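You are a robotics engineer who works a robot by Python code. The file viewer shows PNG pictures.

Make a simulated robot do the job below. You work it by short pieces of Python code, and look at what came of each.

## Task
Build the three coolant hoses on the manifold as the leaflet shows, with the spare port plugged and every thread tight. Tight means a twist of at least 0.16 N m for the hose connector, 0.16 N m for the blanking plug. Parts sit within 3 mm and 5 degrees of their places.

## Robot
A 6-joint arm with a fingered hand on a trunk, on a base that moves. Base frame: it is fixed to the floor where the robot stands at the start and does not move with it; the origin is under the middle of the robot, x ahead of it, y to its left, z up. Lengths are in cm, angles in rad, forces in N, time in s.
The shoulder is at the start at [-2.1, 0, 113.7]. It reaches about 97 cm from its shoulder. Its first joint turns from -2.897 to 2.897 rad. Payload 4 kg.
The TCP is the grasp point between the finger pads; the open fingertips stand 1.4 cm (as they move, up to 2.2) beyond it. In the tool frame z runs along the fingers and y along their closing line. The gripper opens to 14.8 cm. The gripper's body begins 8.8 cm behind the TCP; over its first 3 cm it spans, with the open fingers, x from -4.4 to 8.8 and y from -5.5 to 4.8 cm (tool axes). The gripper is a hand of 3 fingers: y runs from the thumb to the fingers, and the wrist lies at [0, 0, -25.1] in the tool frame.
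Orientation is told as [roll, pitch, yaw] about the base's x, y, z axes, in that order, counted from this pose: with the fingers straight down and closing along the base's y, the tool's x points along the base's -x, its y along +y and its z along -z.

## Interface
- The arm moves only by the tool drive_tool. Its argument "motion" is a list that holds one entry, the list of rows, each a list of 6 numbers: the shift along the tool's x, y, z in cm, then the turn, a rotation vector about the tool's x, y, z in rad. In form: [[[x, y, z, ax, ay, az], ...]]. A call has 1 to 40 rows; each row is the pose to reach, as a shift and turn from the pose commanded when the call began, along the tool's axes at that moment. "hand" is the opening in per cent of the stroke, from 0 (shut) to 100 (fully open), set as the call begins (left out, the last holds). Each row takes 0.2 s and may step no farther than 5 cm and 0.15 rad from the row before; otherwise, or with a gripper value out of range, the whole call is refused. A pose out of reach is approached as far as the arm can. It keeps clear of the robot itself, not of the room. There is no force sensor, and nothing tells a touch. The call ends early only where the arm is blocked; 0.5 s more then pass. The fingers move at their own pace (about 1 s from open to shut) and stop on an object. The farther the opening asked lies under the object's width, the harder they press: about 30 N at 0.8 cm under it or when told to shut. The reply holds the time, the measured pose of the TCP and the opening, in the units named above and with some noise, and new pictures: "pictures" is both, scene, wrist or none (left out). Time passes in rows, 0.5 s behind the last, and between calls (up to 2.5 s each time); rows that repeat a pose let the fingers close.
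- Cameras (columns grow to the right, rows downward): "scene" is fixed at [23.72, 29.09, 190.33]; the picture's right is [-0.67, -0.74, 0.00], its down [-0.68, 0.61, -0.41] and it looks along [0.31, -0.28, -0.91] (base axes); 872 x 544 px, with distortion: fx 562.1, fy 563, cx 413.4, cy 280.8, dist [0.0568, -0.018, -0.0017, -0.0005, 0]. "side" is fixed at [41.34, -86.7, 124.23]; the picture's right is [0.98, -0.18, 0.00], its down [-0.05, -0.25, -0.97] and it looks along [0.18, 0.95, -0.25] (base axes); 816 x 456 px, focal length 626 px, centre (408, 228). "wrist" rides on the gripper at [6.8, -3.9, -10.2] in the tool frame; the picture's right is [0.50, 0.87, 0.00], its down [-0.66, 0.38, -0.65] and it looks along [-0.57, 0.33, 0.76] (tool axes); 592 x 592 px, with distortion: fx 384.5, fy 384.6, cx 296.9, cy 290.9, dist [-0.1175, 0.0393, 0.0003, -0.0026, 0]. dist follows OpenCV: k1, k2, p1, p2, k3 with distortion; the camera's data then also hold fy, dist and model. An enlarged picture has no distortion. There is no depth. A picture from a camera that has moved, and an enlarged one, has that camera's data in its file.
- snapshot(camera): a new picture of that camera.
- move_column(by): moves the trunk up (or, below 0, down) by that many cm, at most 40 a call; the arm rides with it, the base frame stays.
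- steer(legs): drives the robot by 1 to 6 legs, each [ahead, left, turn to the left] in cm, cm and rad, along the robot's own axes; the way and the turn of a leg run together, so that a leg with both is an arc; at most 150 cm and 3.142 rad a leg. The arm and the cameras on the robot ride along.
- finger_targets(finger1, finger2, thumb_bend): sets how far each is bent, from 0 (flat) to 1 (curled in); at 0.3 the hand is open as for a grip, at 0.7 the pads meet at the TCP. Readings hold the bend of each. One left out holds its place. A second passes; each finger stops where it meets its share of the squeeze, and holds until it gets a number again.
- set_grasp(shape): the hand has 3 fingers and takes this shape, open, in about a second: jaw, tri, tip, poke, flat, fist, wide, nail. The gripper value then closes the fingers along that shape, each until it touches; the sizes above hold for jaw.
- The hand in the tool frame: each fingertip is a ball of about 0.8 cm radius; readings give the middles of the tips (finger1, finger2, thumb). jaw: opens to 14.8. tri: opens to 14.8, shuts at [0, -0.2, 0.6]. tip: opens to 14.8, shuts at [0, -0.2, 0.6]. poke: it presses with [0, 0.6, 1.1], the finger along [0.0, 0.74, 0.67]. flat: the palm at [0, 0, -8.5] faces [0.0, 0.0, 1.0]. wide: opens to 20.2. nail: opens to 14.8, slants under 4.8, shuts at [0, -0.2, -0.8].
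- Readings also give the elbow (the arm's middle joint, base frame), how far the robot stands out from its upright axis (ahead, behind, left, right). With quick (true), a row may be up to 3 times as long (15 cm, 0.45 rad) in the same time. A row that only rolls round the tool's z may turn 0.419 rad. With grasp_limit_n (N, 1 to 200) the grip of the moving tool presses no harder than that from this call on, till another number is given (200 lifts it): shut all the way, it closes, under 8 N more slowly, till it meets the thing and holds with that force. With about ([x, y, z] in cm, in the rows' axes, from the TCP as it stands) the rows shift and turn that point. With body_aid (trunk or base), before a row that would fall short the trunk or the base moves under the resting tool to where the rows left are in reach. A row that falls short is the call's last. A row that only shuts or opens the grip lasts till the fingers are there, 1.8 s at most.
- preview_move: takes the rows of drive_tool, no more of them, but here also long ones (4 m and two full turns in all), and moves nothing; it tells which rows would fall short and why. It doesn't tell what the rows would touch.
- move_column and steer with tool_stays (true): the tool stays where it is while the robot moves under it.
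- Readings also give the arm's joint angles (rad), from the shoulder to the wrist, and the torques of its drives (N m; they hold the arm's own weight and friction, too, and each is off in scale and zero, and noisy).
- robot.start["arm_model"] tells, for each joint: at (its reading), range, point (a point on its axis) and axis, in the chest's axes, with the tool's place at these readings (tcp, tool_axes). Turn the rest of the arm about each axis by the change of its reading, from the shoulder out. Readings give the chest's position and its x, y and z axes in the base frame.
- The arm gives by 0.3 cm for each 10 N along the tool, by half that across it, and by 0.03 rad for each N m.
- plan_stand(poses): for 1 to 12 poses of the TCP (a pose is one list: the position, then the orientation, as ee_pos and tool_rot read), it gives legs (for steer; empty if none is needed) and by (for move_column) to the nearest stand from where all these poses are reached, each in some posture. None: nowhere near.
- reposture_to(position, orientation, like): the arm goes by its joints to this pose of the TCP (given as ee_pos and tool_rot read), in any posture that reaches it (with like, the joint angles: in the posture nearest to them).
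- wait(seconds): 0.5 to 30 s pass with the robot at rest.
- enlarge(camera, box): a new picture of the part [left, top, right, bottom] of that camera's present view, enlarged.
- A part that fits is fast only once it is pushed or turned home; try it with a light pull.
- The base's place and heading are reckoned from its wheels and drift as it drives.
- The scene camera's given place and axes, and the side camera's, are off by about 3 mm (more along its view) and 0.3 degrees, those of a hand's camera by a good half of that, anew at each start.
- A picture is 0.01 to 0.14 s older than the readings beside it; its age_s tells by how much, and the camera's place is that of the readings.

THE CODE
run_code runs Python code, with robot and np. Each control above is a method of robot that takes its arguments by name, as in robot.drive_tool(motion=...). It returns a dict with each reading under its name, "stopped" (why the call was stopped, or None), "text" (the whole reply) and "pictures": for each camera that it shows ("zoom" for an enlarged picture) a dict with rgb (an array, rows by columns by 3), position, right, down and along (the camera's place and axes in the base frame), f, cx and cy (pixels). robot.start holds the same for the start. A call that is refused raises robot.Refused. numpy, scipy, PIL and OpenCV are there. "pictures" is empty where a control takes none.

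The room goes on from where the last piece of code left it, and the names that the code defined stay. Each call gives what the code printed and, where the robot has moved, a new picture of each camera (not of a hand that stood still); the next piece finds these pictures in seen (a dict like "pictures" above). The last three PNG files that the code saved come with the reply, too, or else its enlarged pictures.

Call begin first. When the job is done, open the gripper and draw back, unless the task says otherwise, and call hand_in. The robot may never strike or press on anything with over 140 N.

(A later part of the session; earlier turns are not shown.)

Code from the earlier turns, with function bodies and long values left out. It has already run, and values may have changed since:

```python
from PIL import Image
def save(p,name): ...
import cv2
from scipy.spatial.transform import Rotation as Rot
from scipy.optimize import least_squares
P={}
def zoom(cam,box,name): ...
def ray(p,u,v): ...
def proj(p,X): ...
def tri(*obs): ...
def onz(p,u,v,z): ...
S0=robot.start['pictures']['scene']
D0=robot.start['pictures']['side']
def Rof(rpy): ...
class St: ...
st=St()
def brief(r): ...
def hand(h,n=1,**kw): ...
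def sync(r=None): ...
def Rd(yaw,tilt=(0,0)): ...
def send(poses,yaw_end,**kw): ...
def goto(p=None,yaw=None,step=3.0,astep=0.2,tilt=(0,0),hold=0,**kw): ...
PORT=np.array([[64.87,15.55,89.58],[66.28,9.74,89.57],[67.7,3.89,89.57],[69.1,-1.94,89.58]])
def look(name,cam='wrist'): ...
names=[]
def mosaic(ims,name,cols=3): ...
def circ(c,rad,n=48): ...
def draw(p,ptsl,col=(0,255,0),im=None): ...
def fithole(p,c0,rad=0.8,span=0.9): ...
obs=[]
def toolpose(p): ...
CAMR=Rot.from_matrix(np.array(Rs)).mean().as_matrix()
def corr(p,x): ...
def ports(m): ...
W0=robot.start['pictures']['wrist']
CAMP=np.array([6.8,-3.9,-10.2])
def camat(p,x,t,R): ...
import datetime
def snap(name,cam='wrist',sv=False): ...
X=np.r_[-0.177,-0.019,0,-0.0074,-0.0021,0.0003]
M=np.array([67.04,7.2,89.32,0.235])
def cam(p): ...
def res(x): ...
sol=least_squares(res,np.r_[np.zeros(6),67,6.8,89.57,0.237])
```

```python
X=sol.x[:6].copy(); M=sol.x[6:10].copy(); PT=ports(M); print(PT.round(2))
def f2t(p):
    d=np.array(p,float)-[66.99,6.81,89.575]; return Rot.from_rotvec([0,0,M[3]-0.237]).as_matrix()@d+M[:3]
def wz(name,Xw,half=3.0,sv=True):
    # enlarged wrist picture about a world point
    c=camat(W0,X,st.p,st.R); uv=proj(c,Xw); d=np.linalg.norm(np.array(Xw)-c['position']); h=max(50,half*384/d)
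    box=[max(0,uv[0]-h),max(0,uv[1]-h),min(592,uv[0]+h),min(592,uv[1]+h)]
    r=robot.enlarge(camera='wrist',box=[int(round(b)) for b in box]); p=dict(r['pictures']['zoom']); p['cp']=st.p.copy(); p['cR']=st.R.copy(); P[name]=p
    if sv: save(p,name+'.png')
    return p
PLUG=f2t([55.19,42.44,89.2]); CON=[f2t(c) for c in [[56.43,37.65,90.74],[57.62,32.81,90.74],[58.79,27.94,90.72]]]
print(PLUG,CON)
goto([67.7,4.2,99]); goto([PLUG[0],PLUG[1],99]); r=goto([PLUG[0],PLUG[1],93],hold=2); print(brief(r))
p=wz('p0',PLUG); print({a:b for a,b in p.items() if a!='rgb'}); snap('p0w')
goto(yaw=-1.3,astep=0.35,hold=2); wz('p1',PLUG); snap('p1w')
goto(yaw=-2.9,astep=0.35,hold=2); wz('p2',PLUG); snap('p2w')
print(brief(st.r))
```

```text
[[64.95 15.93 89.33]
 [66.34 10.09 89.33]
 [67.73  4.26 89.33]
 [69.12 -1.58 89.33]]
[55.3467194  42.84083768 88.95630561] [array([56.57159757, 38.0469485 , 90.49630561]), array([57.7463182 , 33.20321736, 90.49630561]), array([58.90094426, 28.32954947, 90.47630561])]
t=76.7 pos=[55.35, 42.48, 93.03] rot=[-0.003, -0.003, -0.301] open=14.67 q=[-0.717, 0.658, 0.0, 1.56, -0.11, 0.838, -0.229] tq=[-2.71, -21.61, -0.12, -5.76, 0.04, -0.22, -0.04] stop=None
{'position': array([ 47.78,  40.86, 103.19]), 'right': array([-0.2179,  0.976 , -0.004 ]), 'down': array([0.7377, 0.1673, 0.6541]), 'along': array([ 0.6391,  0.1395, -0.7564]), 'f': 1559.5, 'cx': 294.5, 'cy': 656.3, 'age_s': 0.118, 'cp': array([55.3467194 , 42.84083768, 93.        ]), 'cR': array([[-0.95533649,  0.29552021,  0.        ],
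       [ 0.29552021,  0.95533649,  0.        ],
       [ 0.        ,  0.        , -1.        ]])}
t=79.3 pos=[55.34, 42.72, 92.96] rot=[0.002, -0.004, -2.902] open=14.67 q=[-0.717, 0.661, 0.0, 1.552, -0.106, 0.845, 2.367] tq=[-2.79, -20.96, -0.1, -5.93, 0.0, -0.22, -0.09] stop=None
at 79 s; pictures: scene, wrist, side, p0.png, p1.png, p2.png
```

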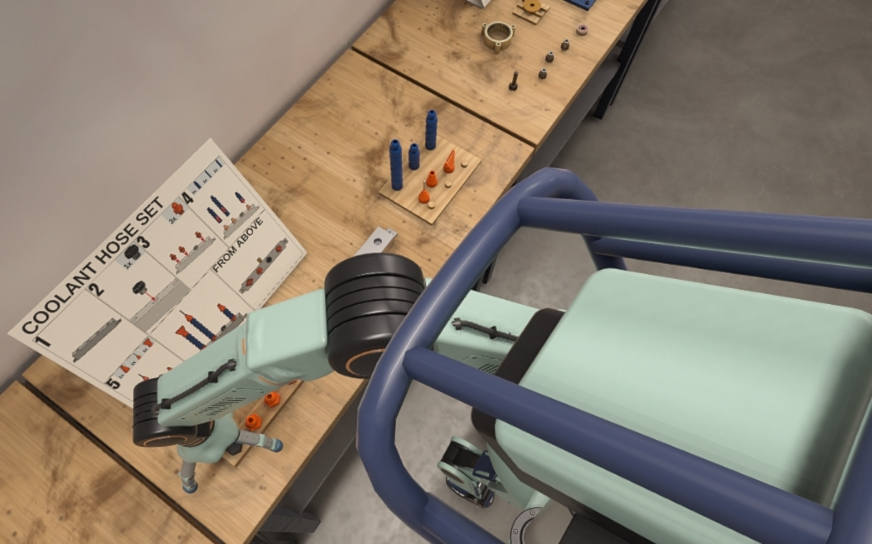

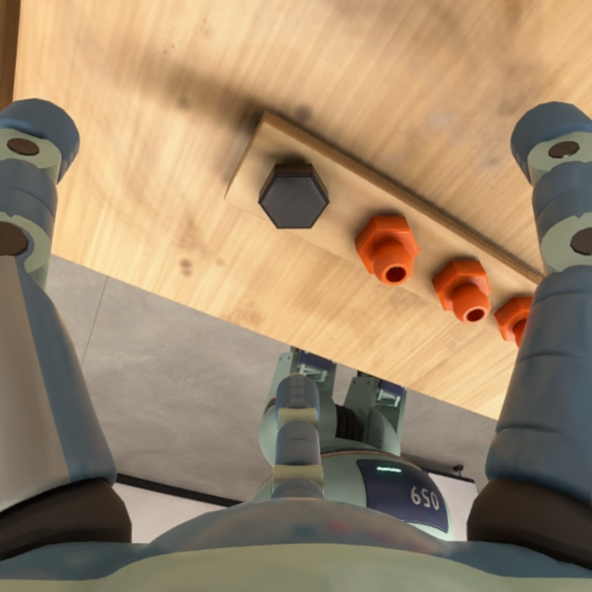

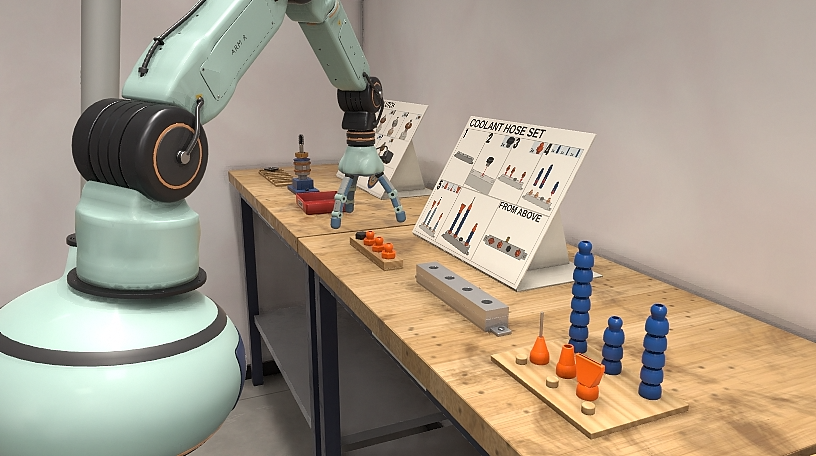

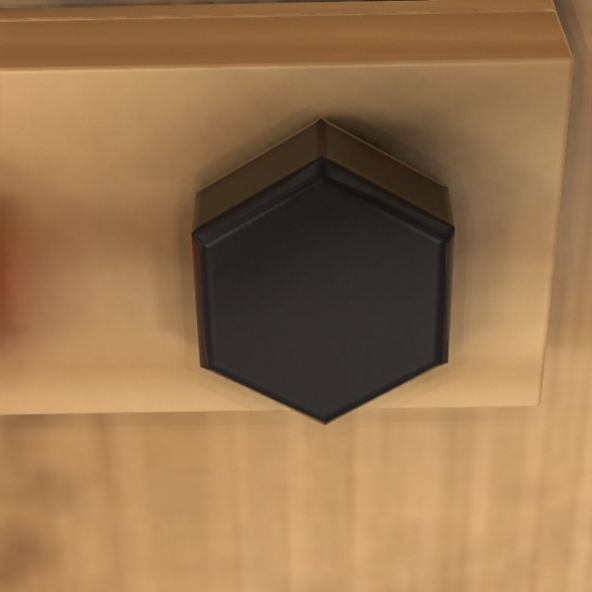

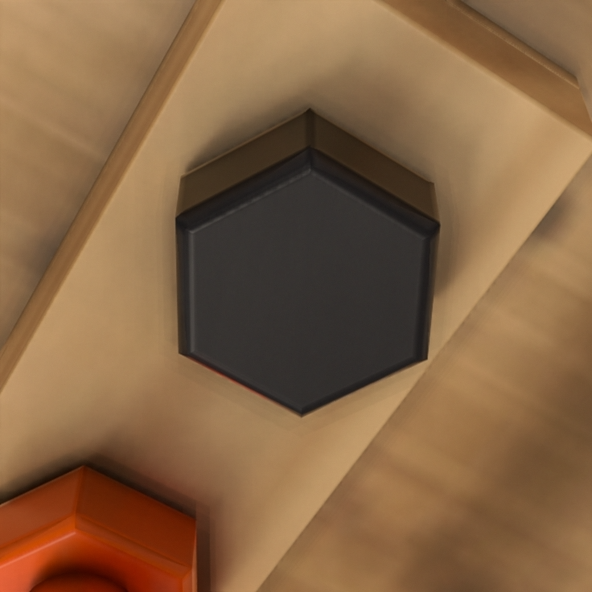

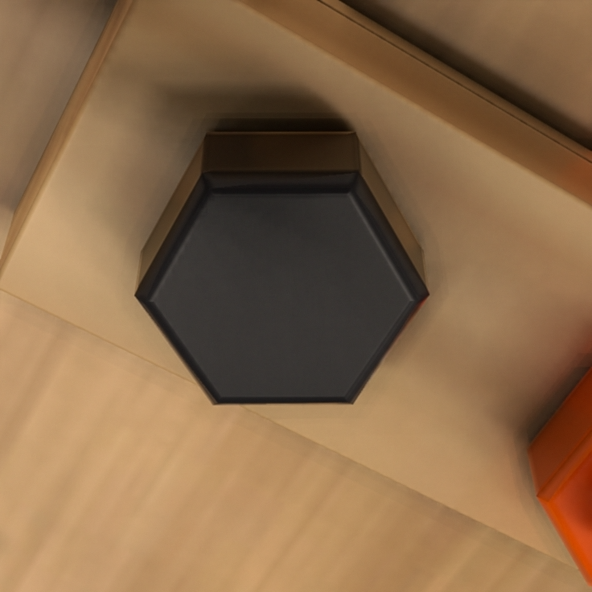

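```python
def hexfit(data,c0,th0=0.234):
    # data: list of (picname, level, [uv...]); levels have own z and radius
    lv=sorted({d[1] for d in data})
    def res(x,ret=False):
        o=[]
        for n,l,uvs in data:
            i=lv.index(l); z,rad=x[3+2*i],x[4+2*i]; a=x[2]+np.arange(6)*np.pi/3
            pts=np.stack([x[0]+rad*np.cos(a),x[1]+rad*np.sin(a),z+0*a],1); q=proj(cam(n),pts)
            for uv in uvs:
                j=np.argmin(np.linalg.norm(q-uv,axis=1)); o.append(q[j]-uv)
        return np.concatenate(o)
    x0=np.r_[c0[0],c0[1],th0,np.ravel([[c0[2]-(1.1 if l=='b' else 0.1),1.5] for l in lv])]
    s=least_squares(res,x0); print(lv,s.x.round(3),np.std(s.fun).round(1)); return s.x
x=hexfit([('p0','o',[(323,158),(454,229),(448,363),(325,424),(201,367),(192,234)]),('p0','b',[(322,118),(448,187),(198,192)]),('p0','t',[(324,179),(439,241),(436,362),(212,365),(205,245)]),
('p1','o',[(310,148),(440,222),(428,360),(302,416),(179,353),(176,218)]),('p1','b',[(310,108),(434,183),(181,178)]),('p1','t',[(310,168),(424,235),(416,356),(190,350),(190,230)]),
('p2','o',[(204,173),(359,171),(429,294),(353,404),(215,404),(135,295)]),('p2','b',[(206,133),(356,132)]),('p2','t',[(212,193),(351,192),(413,301),(152,301)])],PLUG)
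AM=robot.start['arm_model']
def fk(r):
    q=np.array(r['joint angles']); pts=np.array(AM['point'],float); ax=np.array(AM['axis'],float); tcp=np.array(AM['tcp'],float); TA=np.array(AM['tool_axes'],float)
    for i in range(7):
        if np.linalg.norm(ax[i])<.5: continue
        Rr=Rot.from_rotvec(ax[i]/np.linalg.norm(ax[i])*(q[i]-AM['at'][i])).as_matrix()
        pts[i+1:]=(pts[i+1:]-pts[i])@Rr.T+pts[i]; ax[i+1:]=ax[i+1:]@Rr.T; tcp=Rr@(tcp-pts[i])+pts[i]; TA=TA@Rr.T
    C=np.array(r['chest axes']).T; c=np.array(r['chest position'])
    return pts@C.T+c, ax@C.T, C@tcp+c
def jac(r):
    pts,ax,tcp=fk(r); return np.array([np.r_[np.cross(ax[i],(tcp-pts[i])/100),ax[i]] for i in range(7)])
print(fk(st.r)[2],st.r['ee_pos']); print(jac(st.r).round(3))
```

```text
['b', 'o', 't'] [55.289 43.048  0.234 88.054  1.487 88.987  1.485 89.093  1.324] 3.8
[55.39908261 42.61063506 92.98906975] [55.34, 42.72, 92.96]
[[ 0.465 -0.346 -0.044 -0.116 -0.03  -0.993]
 [-0.154 -0.143 -0.563 -0.819  0.568  0.079]
 [-0.     0.     0.     0.     0.     0.   ]
 [-0.276 -0.36  -0.28  -0.819  0.568  0.079]
 [-0.161  0.096 -0.     0.38   0.641 -0.667]
 [-0.128 -0.216  0.001 -0.86   0.51   0.   ]
 [ 0.    -0.     0.    -0.003 -0.004 -1.   ]]
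at 79 s; pictures: none, as the robot has not moved
```

```python
PLUG=np.array([55.29,43.05,89.09])
def tq(n=1):
    T=[np.array(st.r['joint torques'])]
    for i in range(n-1):
        st.r=robot.wait(seconds=0.5); T.append(np.array(st.r['joint torques']))
    return np.mean(T,0)
def tips(r=None):
    f=np.array((r or st.r)['fingertips']); return f
hand(28)
goto([PLUG[0],PLUG[1],93]); goto(yaw=0.234+np.pi/3,astep=0.35)
goto([PLUG[0],PLUG[1],91.5]); goto([PLUG[0],PLUG[1],90.8],hold=1); print(brief(st.r)); print(tips())
wz('a',[PLUG[0],PLUG[1],89],4)
zoom('side',[330,190,420,270],'b')
```

```text
t=86.9 pos=[55.14, 43.07, 90.79] rot=[0.003, 0.0, 1.281] open=4.14 q=[-0.717, 0.7, 0.0, 1.552, -0.105, 0.803, -1.813] tq=[-2.52, -21.2, -0.14, -5.55, 0.01, -0.25, -0.06] stop=None
[[ 2.48  1.38  0.58]
 [-2.4   1.41  0.66]
 [ 0.07 -2.75  0.62]]
at 87 s; pictures: scene, wrist, side, a.png, b.png
```

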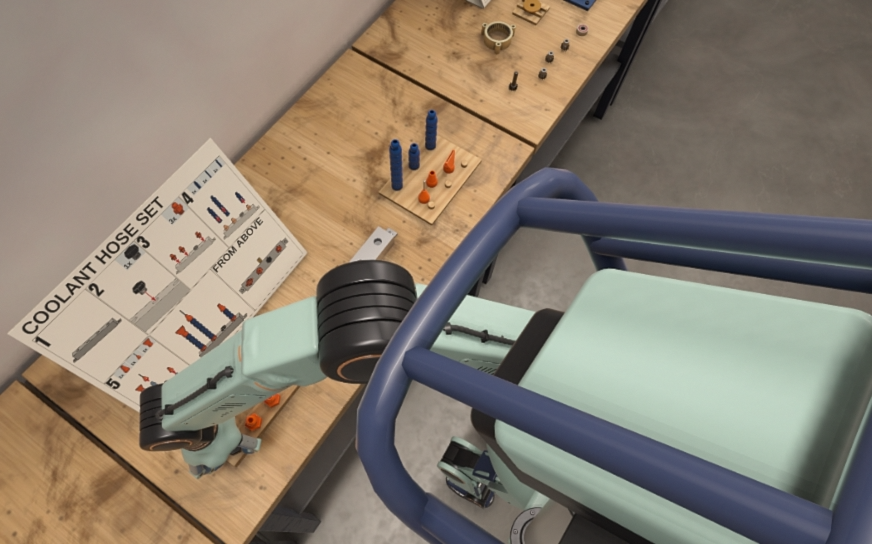

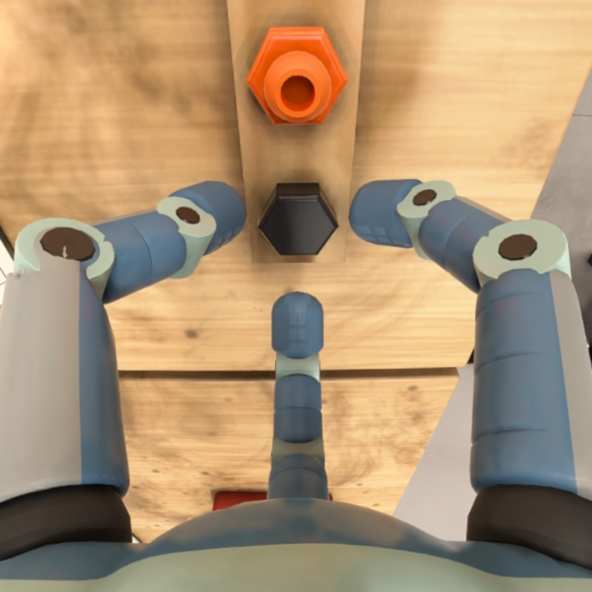

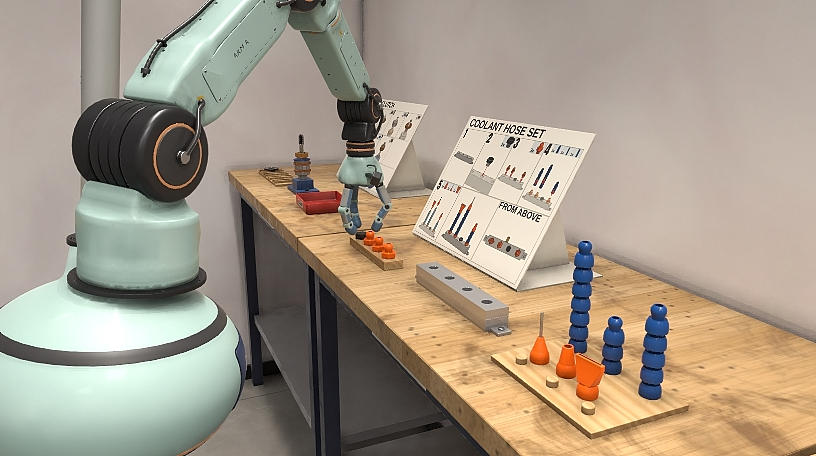

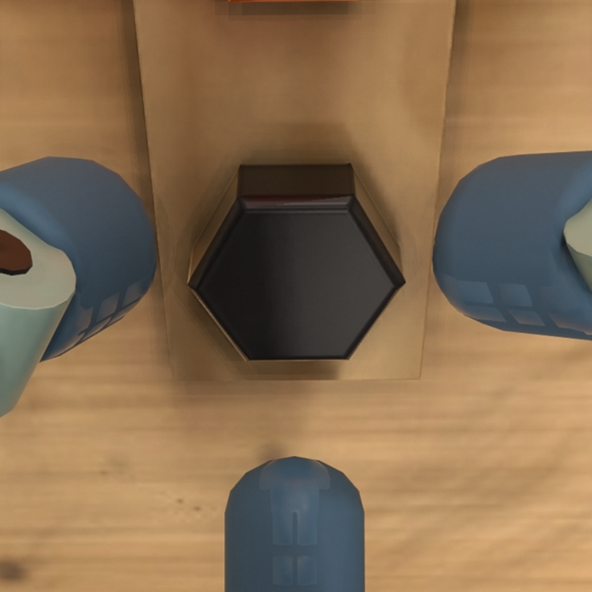

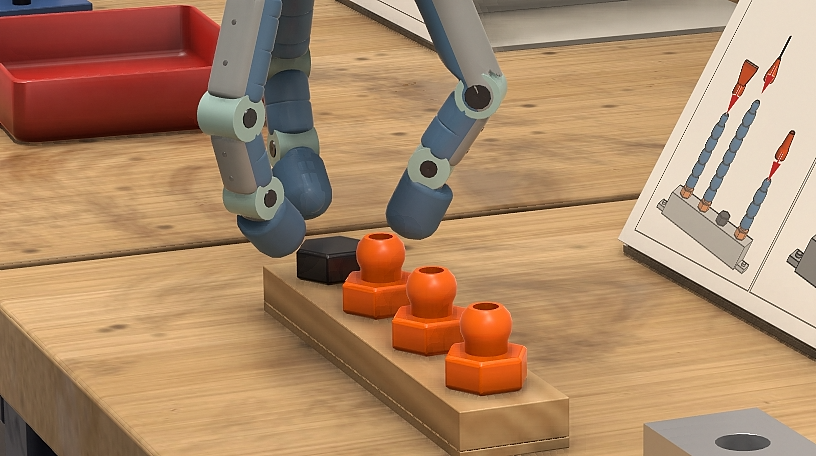

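```python
hand(23); print(st.r['opening'],tips())
goto([PLUG[0],PLUG[1],90.2],hold=1); T0=tq(2); print(T0)
for z in np.arange(90.0,88.85,-0.12):
    goto([PLUG[0],PLUG[1],z]); T=tq(1); dT=T-T0; print(round(z,2),st.r['ee_pos'],dT.round(2),tips()[:,2],st.r['opening'])
    if dT[1]>1.3: break
zoom('side',[330,205,400,260],'b')
```

```text
3.48 [[ 2.14  1.13  0.56]
 [-2.15  1.25  0.53]
 [-0.04 -2.53  0.59]]
[ -2.53  -21.545  -0.11   -5.59    0.07   -0.19   -0.08 ]
90.0 [55.02, 43.0, 89.98] [-0.05 -0.03 -0.02 -0.3  -0.06 -0.02  0.03] [0.67 0.62 0.59] 3.45
89.88 [55.02, 42.92, 89.85] [ 0.02  0.03 -0.07 -0.06 -0.06 -0.02  0.02] [0.67 0.62 0.59] 3.45
89.76 [55.02, 43.0, 89.65] [-0.12 -0.11 -0.11  0.08 -0.03 -0.03  0.03] [0.67 0.62 0.59] 3.45
89.64 [55.04, 42.95, 89.6] [ 0.07  0.04 -0.05 -0.14 -0.02 -0.03  0.05] [0.67 0.62 0.59] 3.45
89.52 [55.3, 42.98, 89.54] [-0.2  -0.11 -0.08 -0.21 -0.08  0.    0.05] [0.67 0.62 0.59] 3.45
89.4 [55.18, 43.02, 89.28] [-0.38  0.23  0.06 -0.38 -0.06  0.14  0.04] [0.67 0.62 0.59] 3.45
89.28 [55.06, 42.95, 89.23] [-0.07  0.44 -0.13  0.73 -0.07  0.21  0.05] [0.56 0.62 0.59] 3.46
89.16 [55.06, 42.95, 89.23] [ 0.08  1.01  0.03  0.72 -0.01  0.32  0.04] [0.56 0.62 0.59] 3.46
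89.04 [55.06, 42.93, 89.24] [-0.08  2.89 -0.08  0.81  0.11  0.07 -0.03] [0.56 0.61 0.59] 3.43
at 94 s; pictures: scene, wrist, side, b.png
```

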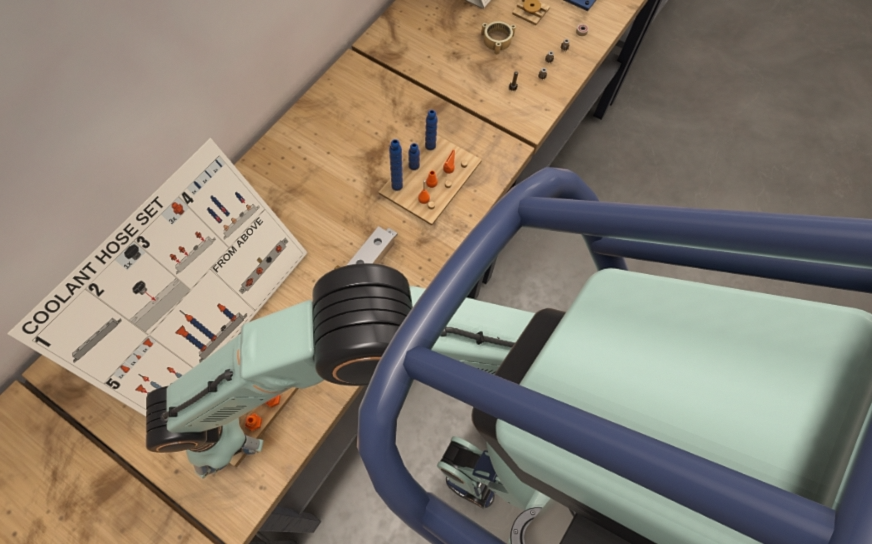

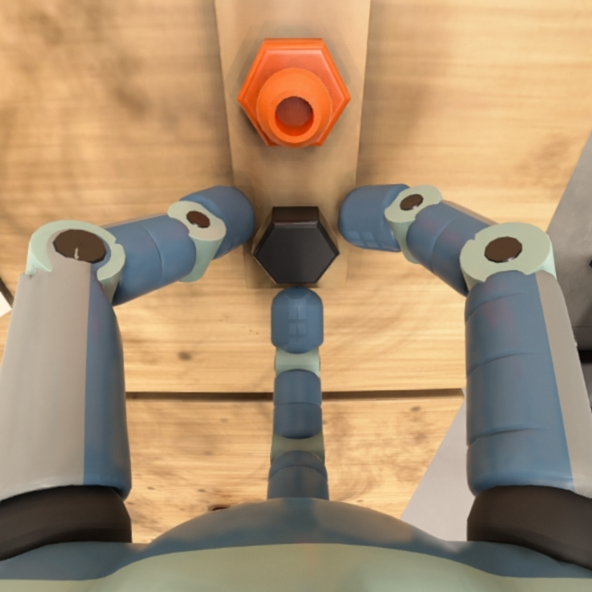

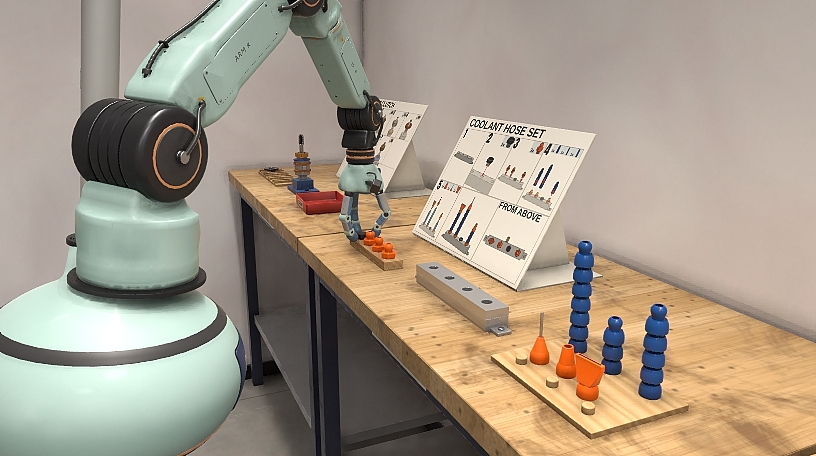

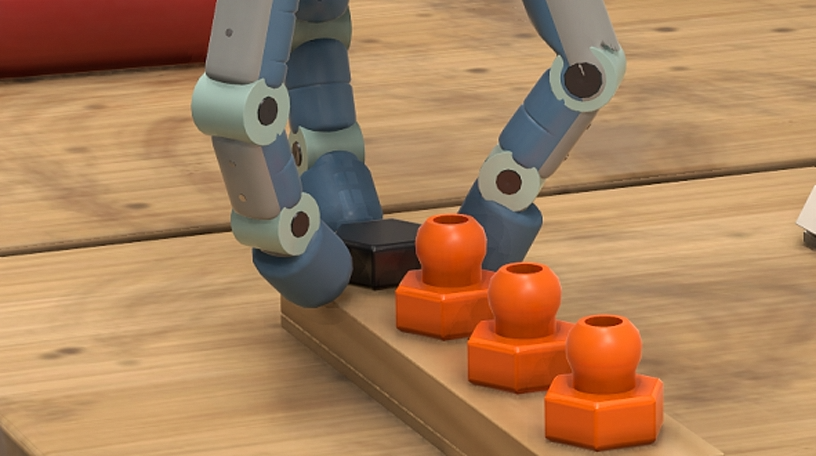

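```python
goto([PLUG[0]+0.05,PLUG[1],89.6]); goto([PLUG[0]+0.05,PLUG[1],89.40],hold=1); print(brief(st.r))
r=hand(0,grasp_limit_n=15); r=hand(0,n=3); print(brief(r),tips())
wz('a',[PLUG[0],PLUG[1],89],4)
goto([PLUG[0]+0.05,PLUG[1],90.0],step=0.3); print(brief(st.r),tips())
goto([PLUG[0]+0.05,PLUG[1],92.0],step=0.5); print(brief(st.r),tips())
wz('c',st.p-[0,0,0.4],4)
zoom('side',[330,195,400,255],'b')
```

```text
t=95.2 pos=[55.2, 42.75, 89.34] rot=[0.003, 0.002, 1.281] open=3.44 q=[-0.714, 0.721, 0.0, 1.562, -0.108, 0.773, -1.812] tq=[-2.56, -21.9, -0.06, -5.78, 0.01, -0.23, -0.06] stop=None
t=96.8 pos=[55.2, 42.76, 89.35] rot=[0.003, 0.0, 1.281] open=2.75 q=[-0.714, 0.721, 0.0, 1.562, -0.108, 0.773, -1.812] tq=[-2.64, -21.75, -0.17, -5.61, 0.02, -0.12, -0.08] stop=None [[ 1.77  1.03  0.56]
 [-1.65  0.88  0.56]
 [ 0.1  -1.95  0.5 ]]
t=97.5 pos=[55.2, 42.84, 89.94] rot=[0.003, 0.0, 1.281] open=2.75 q=[-0.714, 0.71, 0.0, 1.56, -0.106, 0.784, -1.813] tq=[-2.98, -21.27, 0.01, -6.04, 0.04, -0.08, -0.05] stop=None [[ 1.77  1.03  0.56]
 [-1.65  0.88  0.56]
 [ 0.1  -1.95  0.5 ]]
t=98.6 pos=[55.14, 43.03, 91.85] rot=[0.003, 0.0, 1.281] open=2.71 q=[-0.719, 0.679, 0.0, 1.552, -0.103, 0.822, -1.815] tq=[-2.74, -20.91, -0.17, -6.38, 0.07, -0.11, -0.09] stop=None [[ 1.9   0.99  0.48]
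 [-1.58  0.99  0.5 ]
 [ 0.1  -1.95  0.5 ]]
at 99 s; pictures: scene, wrist, side, a.png, c.png, b.png
```

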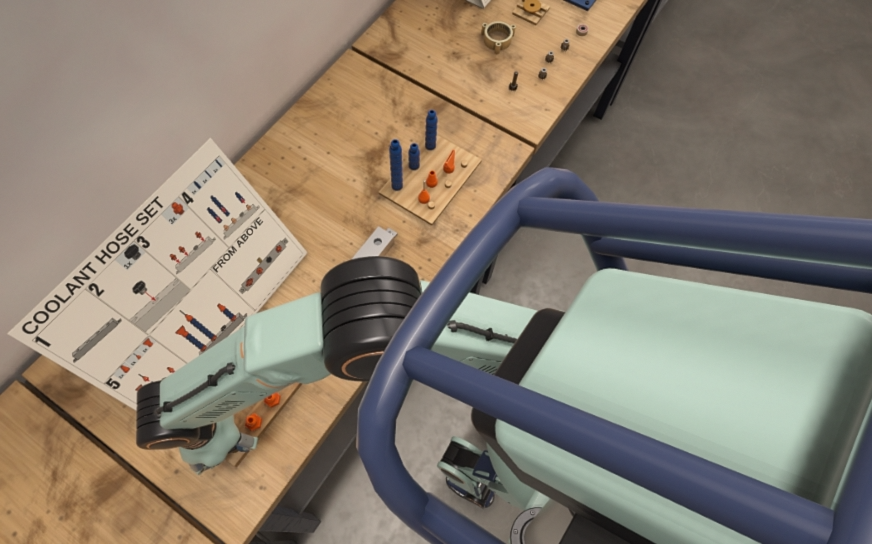

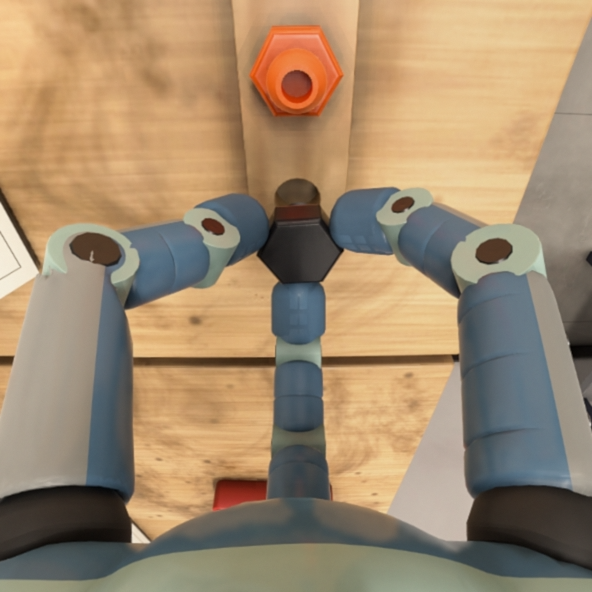

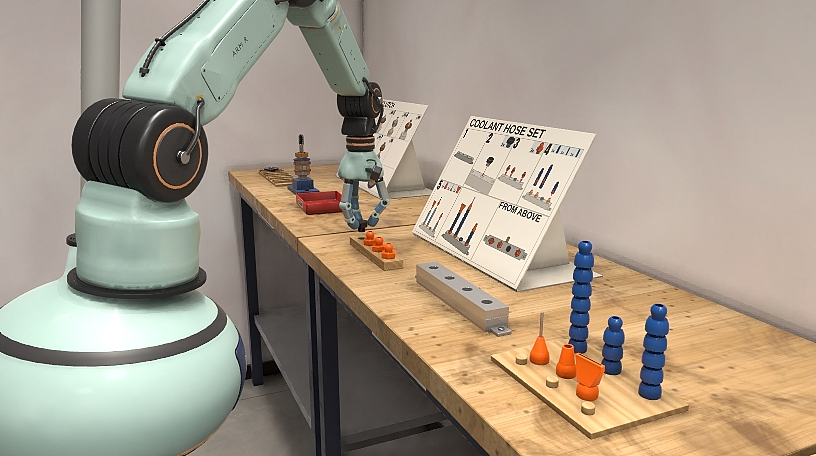

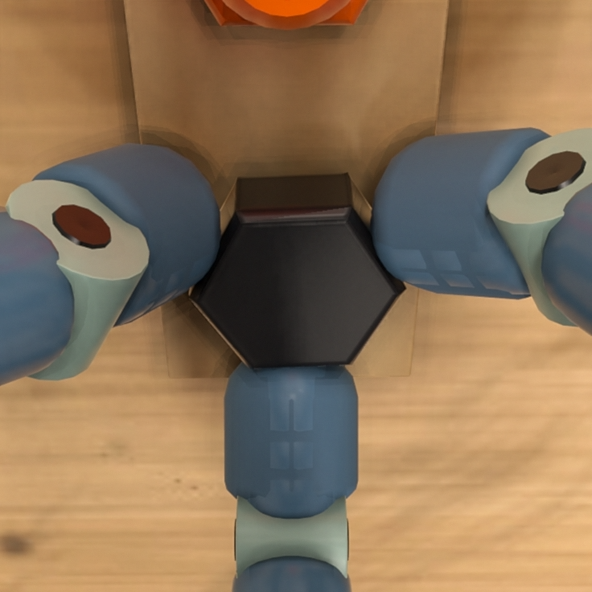

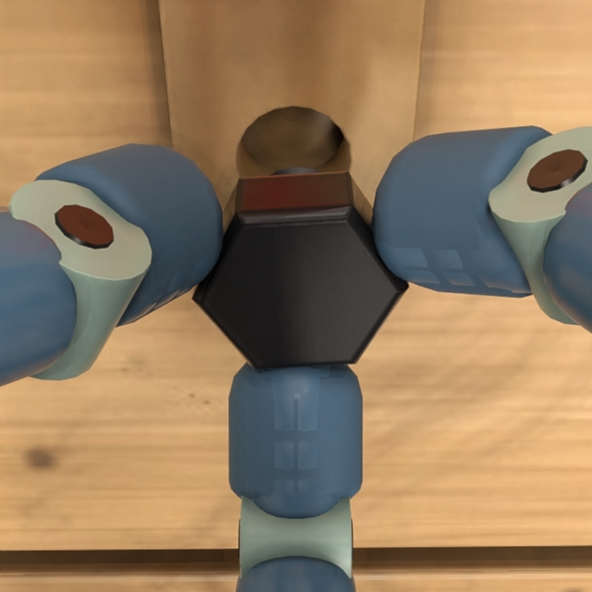

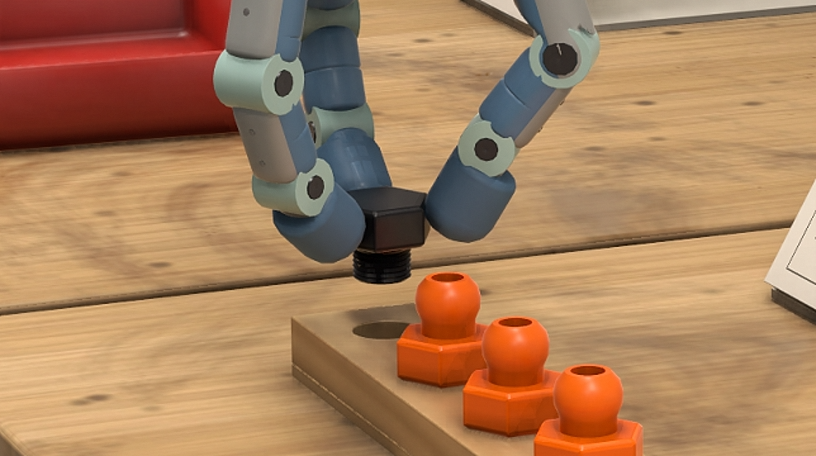

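```python
def tcam(p):
    if isinstance(p,str): p=P[p]
    return camat(p,X,np.zeros(3),np.eye(3))
def inhand(name,outer,bottom,rad=1.495,h=0.95):
    def res(x):
        o=[]; Rr=Rot.from_rotvec([x[3],x[4],0]).as_matrix()
        for dz,uvs in ((0,outer),(h,bottom)):
            a=x[5]+np.arange(6)*np.pi/3; pts=np.stack([rad*np.cos(a),rad*np.sin(a),dz+0*a],1)@Rr.T+x[:3]; q=proj(tcam(name),pts)
            for uv in uvs:
                j=np.argmin(np.linalg.norm(q-uv,axis=1)); o.append(q[j]-uv)
        return np.concatenate(o+[[(x[2]-0.38)/0.05]])
    s=least_squares(res,[0,0,.4,0,0,0]); print('in hand',s.x.round(3),np.std(s.fun).round(1)); return s.x
inhand('a',[(236,210),(352,206),(406,288),(354,364),(246,368),(190,294)],[(238,178),(349,174)])
inhand('c',[(239,208),(353,205),(408,285),(357,363),(250,367),(193,294)],[(241,177),(350,173)])
goto([PLUG[0],PLUG[1],97],step=1.5); goto([PT[2][0],PT[2][1],97],step=2.5); goto([PT[2][0],PT[2][1],94.5],step=1,hold=2); print(brief(st.r),tips())
def holes(name,ks=range(4),rad=0.85):
    p=cam(name); out={}; cs=[]
    for k in ks:
        uv=proj(p,PT[k])
        if not(20<uv[0]<572 and 20<uv[1]<572): continue
        cc,rr,s=fithole(p,PT[k],rad,span=0.3); out[k]=cc-PT[k]; print('port',k,(cc-PT[k]).round(3),round(rr,3),round(s,1)); cs.append(circ(cc,rr))
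    Image.fromarray(draw(p,cs)).save('h.png'); return out
wz('a',st.p-[0,0,2.0],5); holes('a',[2])
zoom('side',[420,230,520,310],'b')
```

```text
in hand [ 0.141  0.012  0.424 -0.024 -0.034 -0.036] 1.3
in hand [ 0.133  0.017  0.472 -0.028 -0.043 -0.043] 1.3
t=104.9 pos=[67.81, 4.32, 94.54] rot=[-0.003, 0.003, 1.282] open=0.02 q=[0.08, 0.382, 0.0, 1.983, 0.012, 0.656, -2.69] tq=[-1.25, -16.45, -0.03, -5.6, -0.01, -0.11, -0.02] stop=None [[ 0.62  0.36  0.55]
 [-0.53  0.24  0.6 ]
 [ 0.06 -0.64  0.5 ]]
port 2 [ 0.028 -0.057  0.   ] 0.855 19.7
at 105 s; pictures: scene, wrist, side, a.png, h.png, b.png
```

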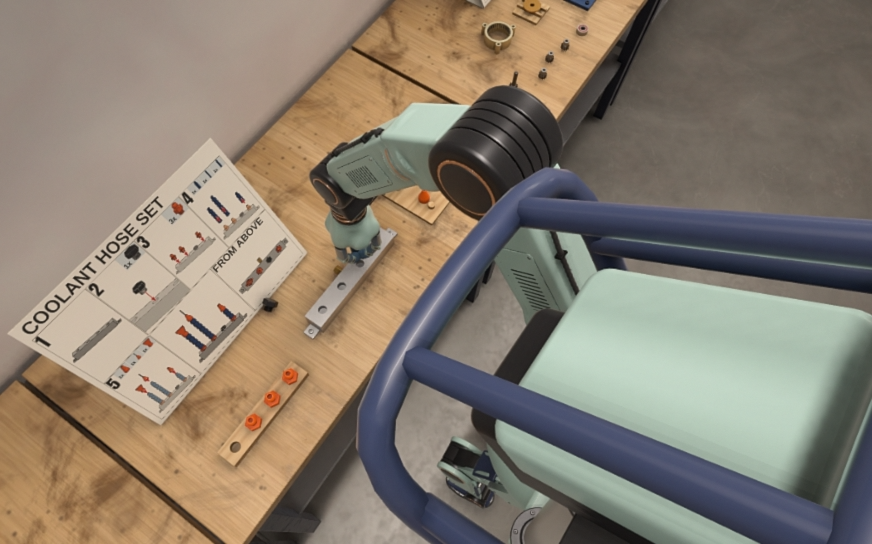

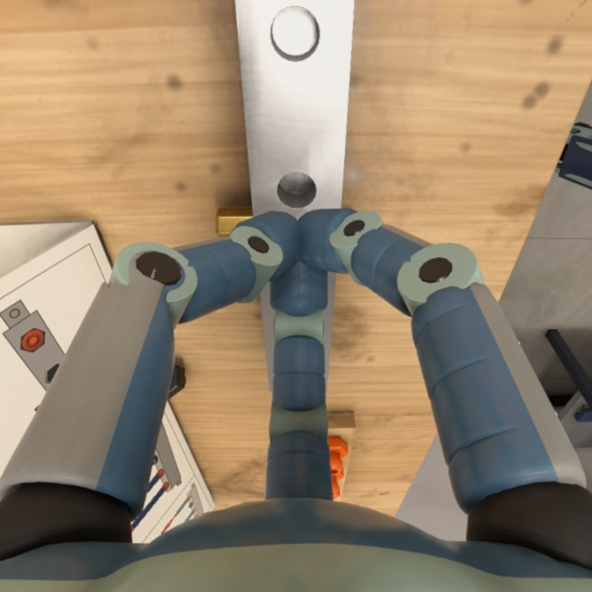

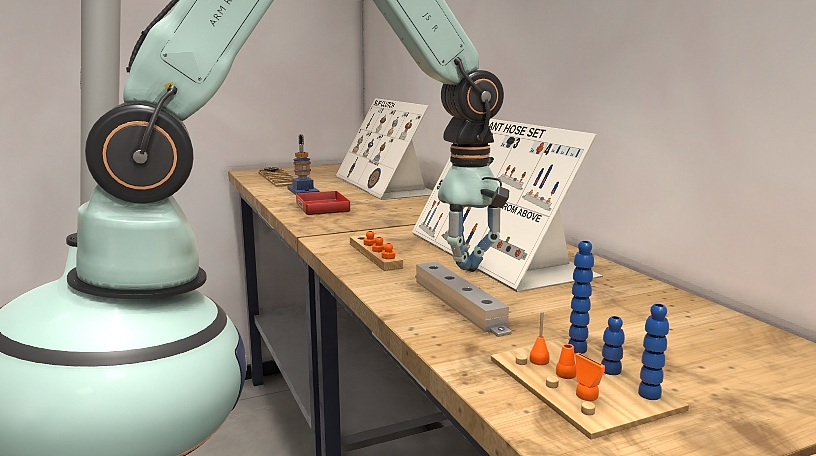

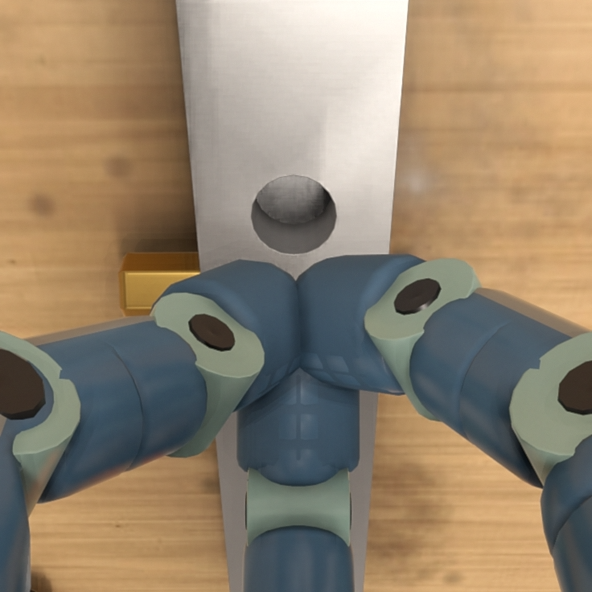

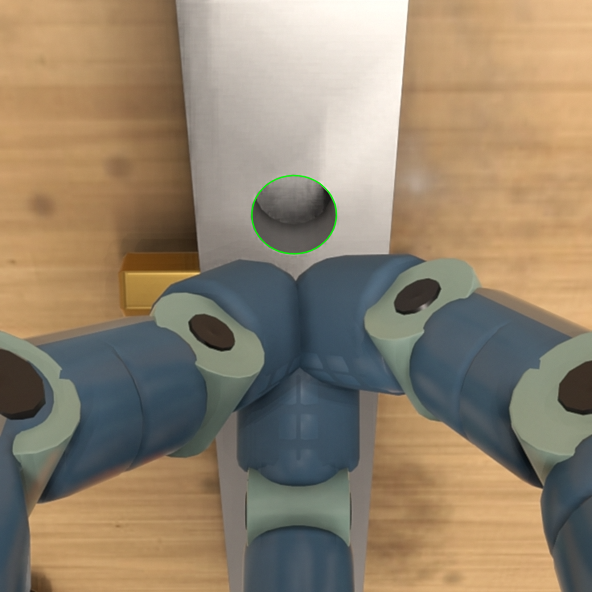

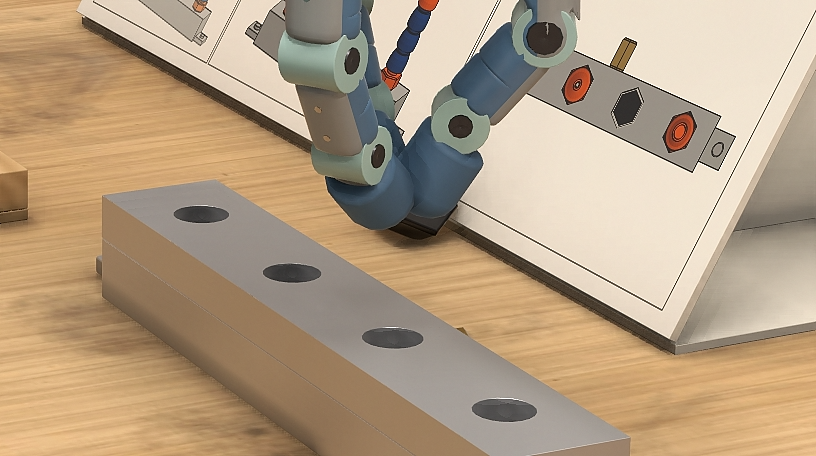

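```python
for l in st.log[-4:]: print(l['time_s'],l['ee_pos'],l['opening'])
goto([PT[2][0],PT[2][1],100]); hand(100,grasp_limit_n=200)
g=f2t(onz(S0,270,304,87.2)); print(g)
goto([67,16,102],yaw=-0.3,hold=2)
wz('a',g,5); zoom('scene',[235,275,305,335],'b'); zoom('side',[440,255,510,300],'c')
```

```text
98.6 [55.14, 43.03, 91.85] 2.71
99.9 [55.22, 43.09, 97.04] 2.61
103.8 [67.84, 4.37, 96.91] 0.02
104.9 [67.81, 4.32, 94.54] 0.02
[73.87256674 22.48227486 86.95630561]
at 110 s; pictures: scene, wrist, side, a.png, b.png, c.png
```

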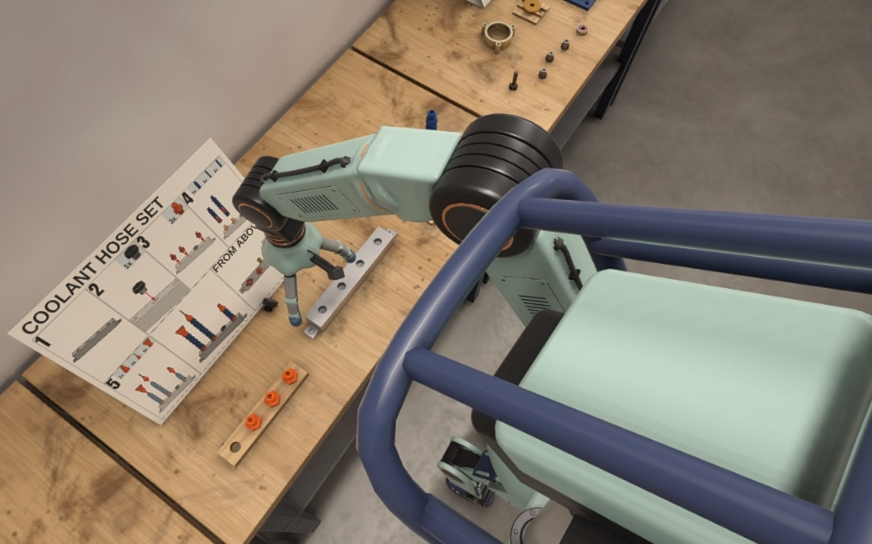

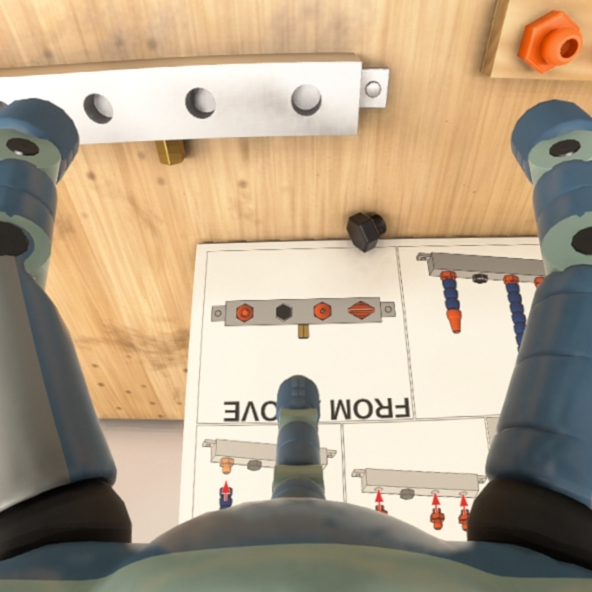

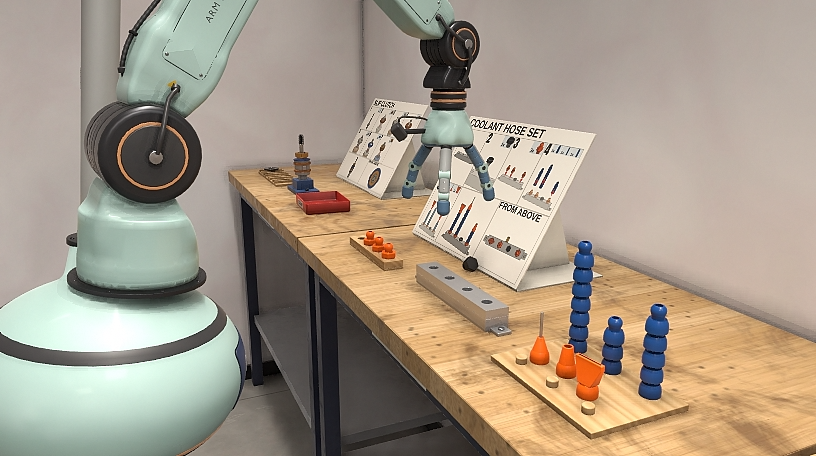

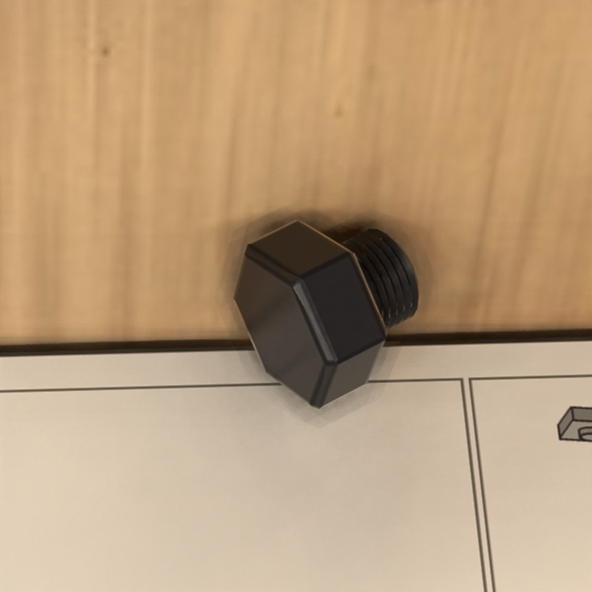

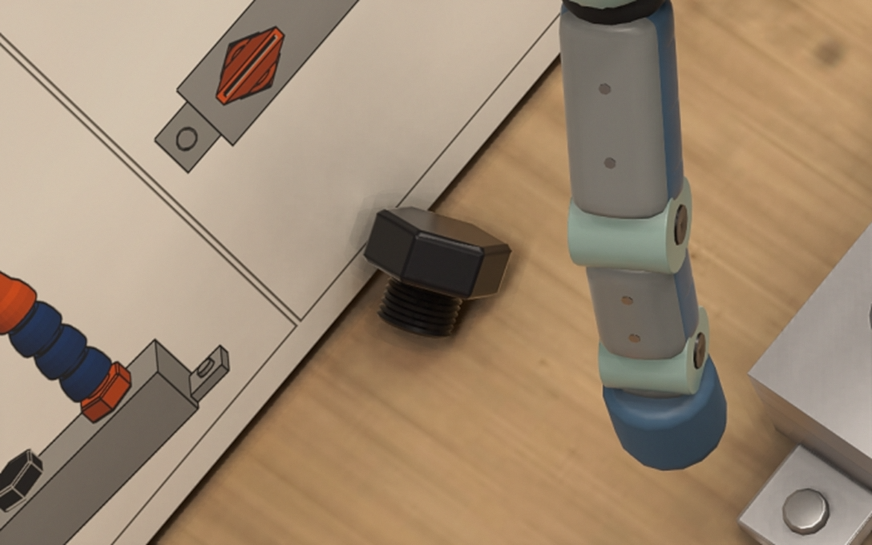

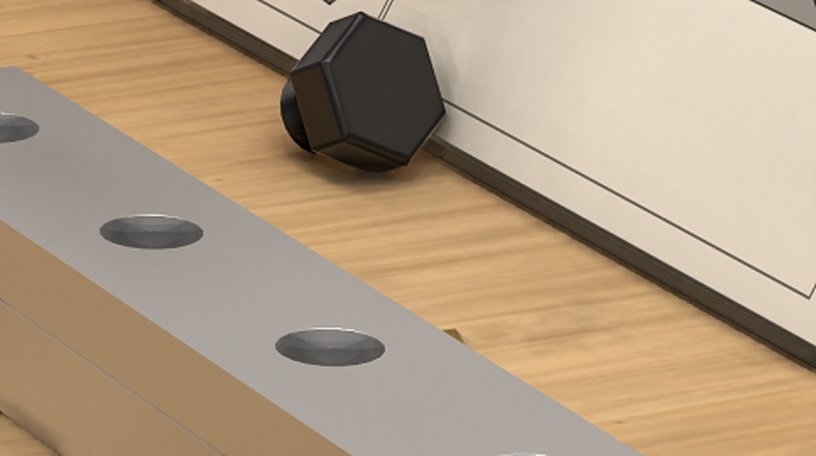

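```python
def fcam(p):
    if isinstance(p,str): p=P[p]
    q=dict(p); q['position']=f2t(p['position']); Rz=Rot.from_rotvec([0,0,M[3]-0.237]).as_matrix()
    for k in('right','down','along'): q[k]=Rz@np.array(p[k])
    return q
def anycam(n):
    p=P[n]; return cam(p) if 'cp' in p else fcam(p)
def plugpts(x,dz,rad,n=6):
    az,el,ph=x[3:6]; a=np.array([np.cos(az)*np.cos(el),np.sin(az)*np.cos(el),np.sin(el)]); v=np.array([-np.sin(az),np.cos(az),0]); e=np.cross(a,v)
    t=ph+np.arange(n)*2*np.pi/n; return x[:3]+dz*a+rad*(np.cos(t)[:,None]*v+np.sin(t)[:,None]*e)
def plugfit(data,x0,show='m.png'):
    ns=sorted({d[0] for d in data if 'cp' not in P[d[0]]})
    def sh(x,n): return x[6+2*ns.index(n):8+2*ns.index(n)] if n in ns else np.zeros(2)
    def res(x):
        o=[]
        for n,dz,uvs in data:
            q=proj(anycam(n),plugpts(x,dz,1.495))+sh(x,n)
            for uv in uvs:
                j=np.argmin(np.linalg.norm(q-uv,axis=1)); o.append(q[j]-uv)
        return np.concatenate(o+[x[6:]/5])
    s=least_squares(res,np.r_[x0,np.zeros(2*len(ns))]); print(s.x.round(3),np.std(s.fun).round(1))
    ims=[]
    for n in sorted({d[0] for d in data}):
        im=draw(anycam(n),[plugpts(s.x,0.48,1.495),plugpts(s.x,-0.48,1.495),plugpts(s.x,-1.6,0.825,24)]); ims.append(cv2.resize(im,(int(im.shape[1]*456/im.shape[0]),456)))
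    Image.fromarray(np.hstack(ims)).save(show); return s.x[:6]
xp=plugfit([('a',.48,[(248,245),(299,280),(338,362),(319,407),(234,299)]),('a',-.48,[(298,220),(353,252),(387,336),(366,382)]),
 ('c',.48,[(318,62),(360,12),(446,112),(408,165),(341,138)]),('c',-.48,[(292,70),(313,150)]),
 ('b',.48,[(380,210),(418,233),(487,252),(511,247)]),('b',-.48,[(364,254),(400,279),(468,298),(498,291)])],[73.8,22.2,87.4,-1.0,0.45,0])
goto([60,-22,118],yaw=-0.1,step=4)
for sh in ['tri','tip','nail']:
    robot.set_grasp(shape=sh); r=hand(18); print(sh,r['fingertips'],r['opening'])
    uv=proj(fcam(D0),st.p); zoom('side',[uv[0]-68,uv[1]-45,uv[0]+68,uv[1]+31],'f_'+sh)
mosaic([P['f_'+s]['rgb'] for s in ['tri','tip','nail']],'f.png',2)
Image.open('m.png').save('m.png')
```

```text
[ 73.837  22.729  87.359  -1.127   0.485   0.537  16.247 -13.327  -7.928
   7.376] 1.8
tri [[1.3, 0.91, 0.51], [-1.51, 0.86, 0.49], [0.05, -1.91, 0.53]] 2.47
tip [[1.87, 0.98, 0.58], [-1.8, 0.95, 0.61], [0.02, -2.08, 0.62]] 2.58
nail [[1.89, 1.18, -0.83], [-1.79, 1.07, -0.83], [0.02, -2.2, -0.86]] 2.79
at 124 s; pictures: scene, wrist, side, f_tip.png, f_nail.png, f.png
```

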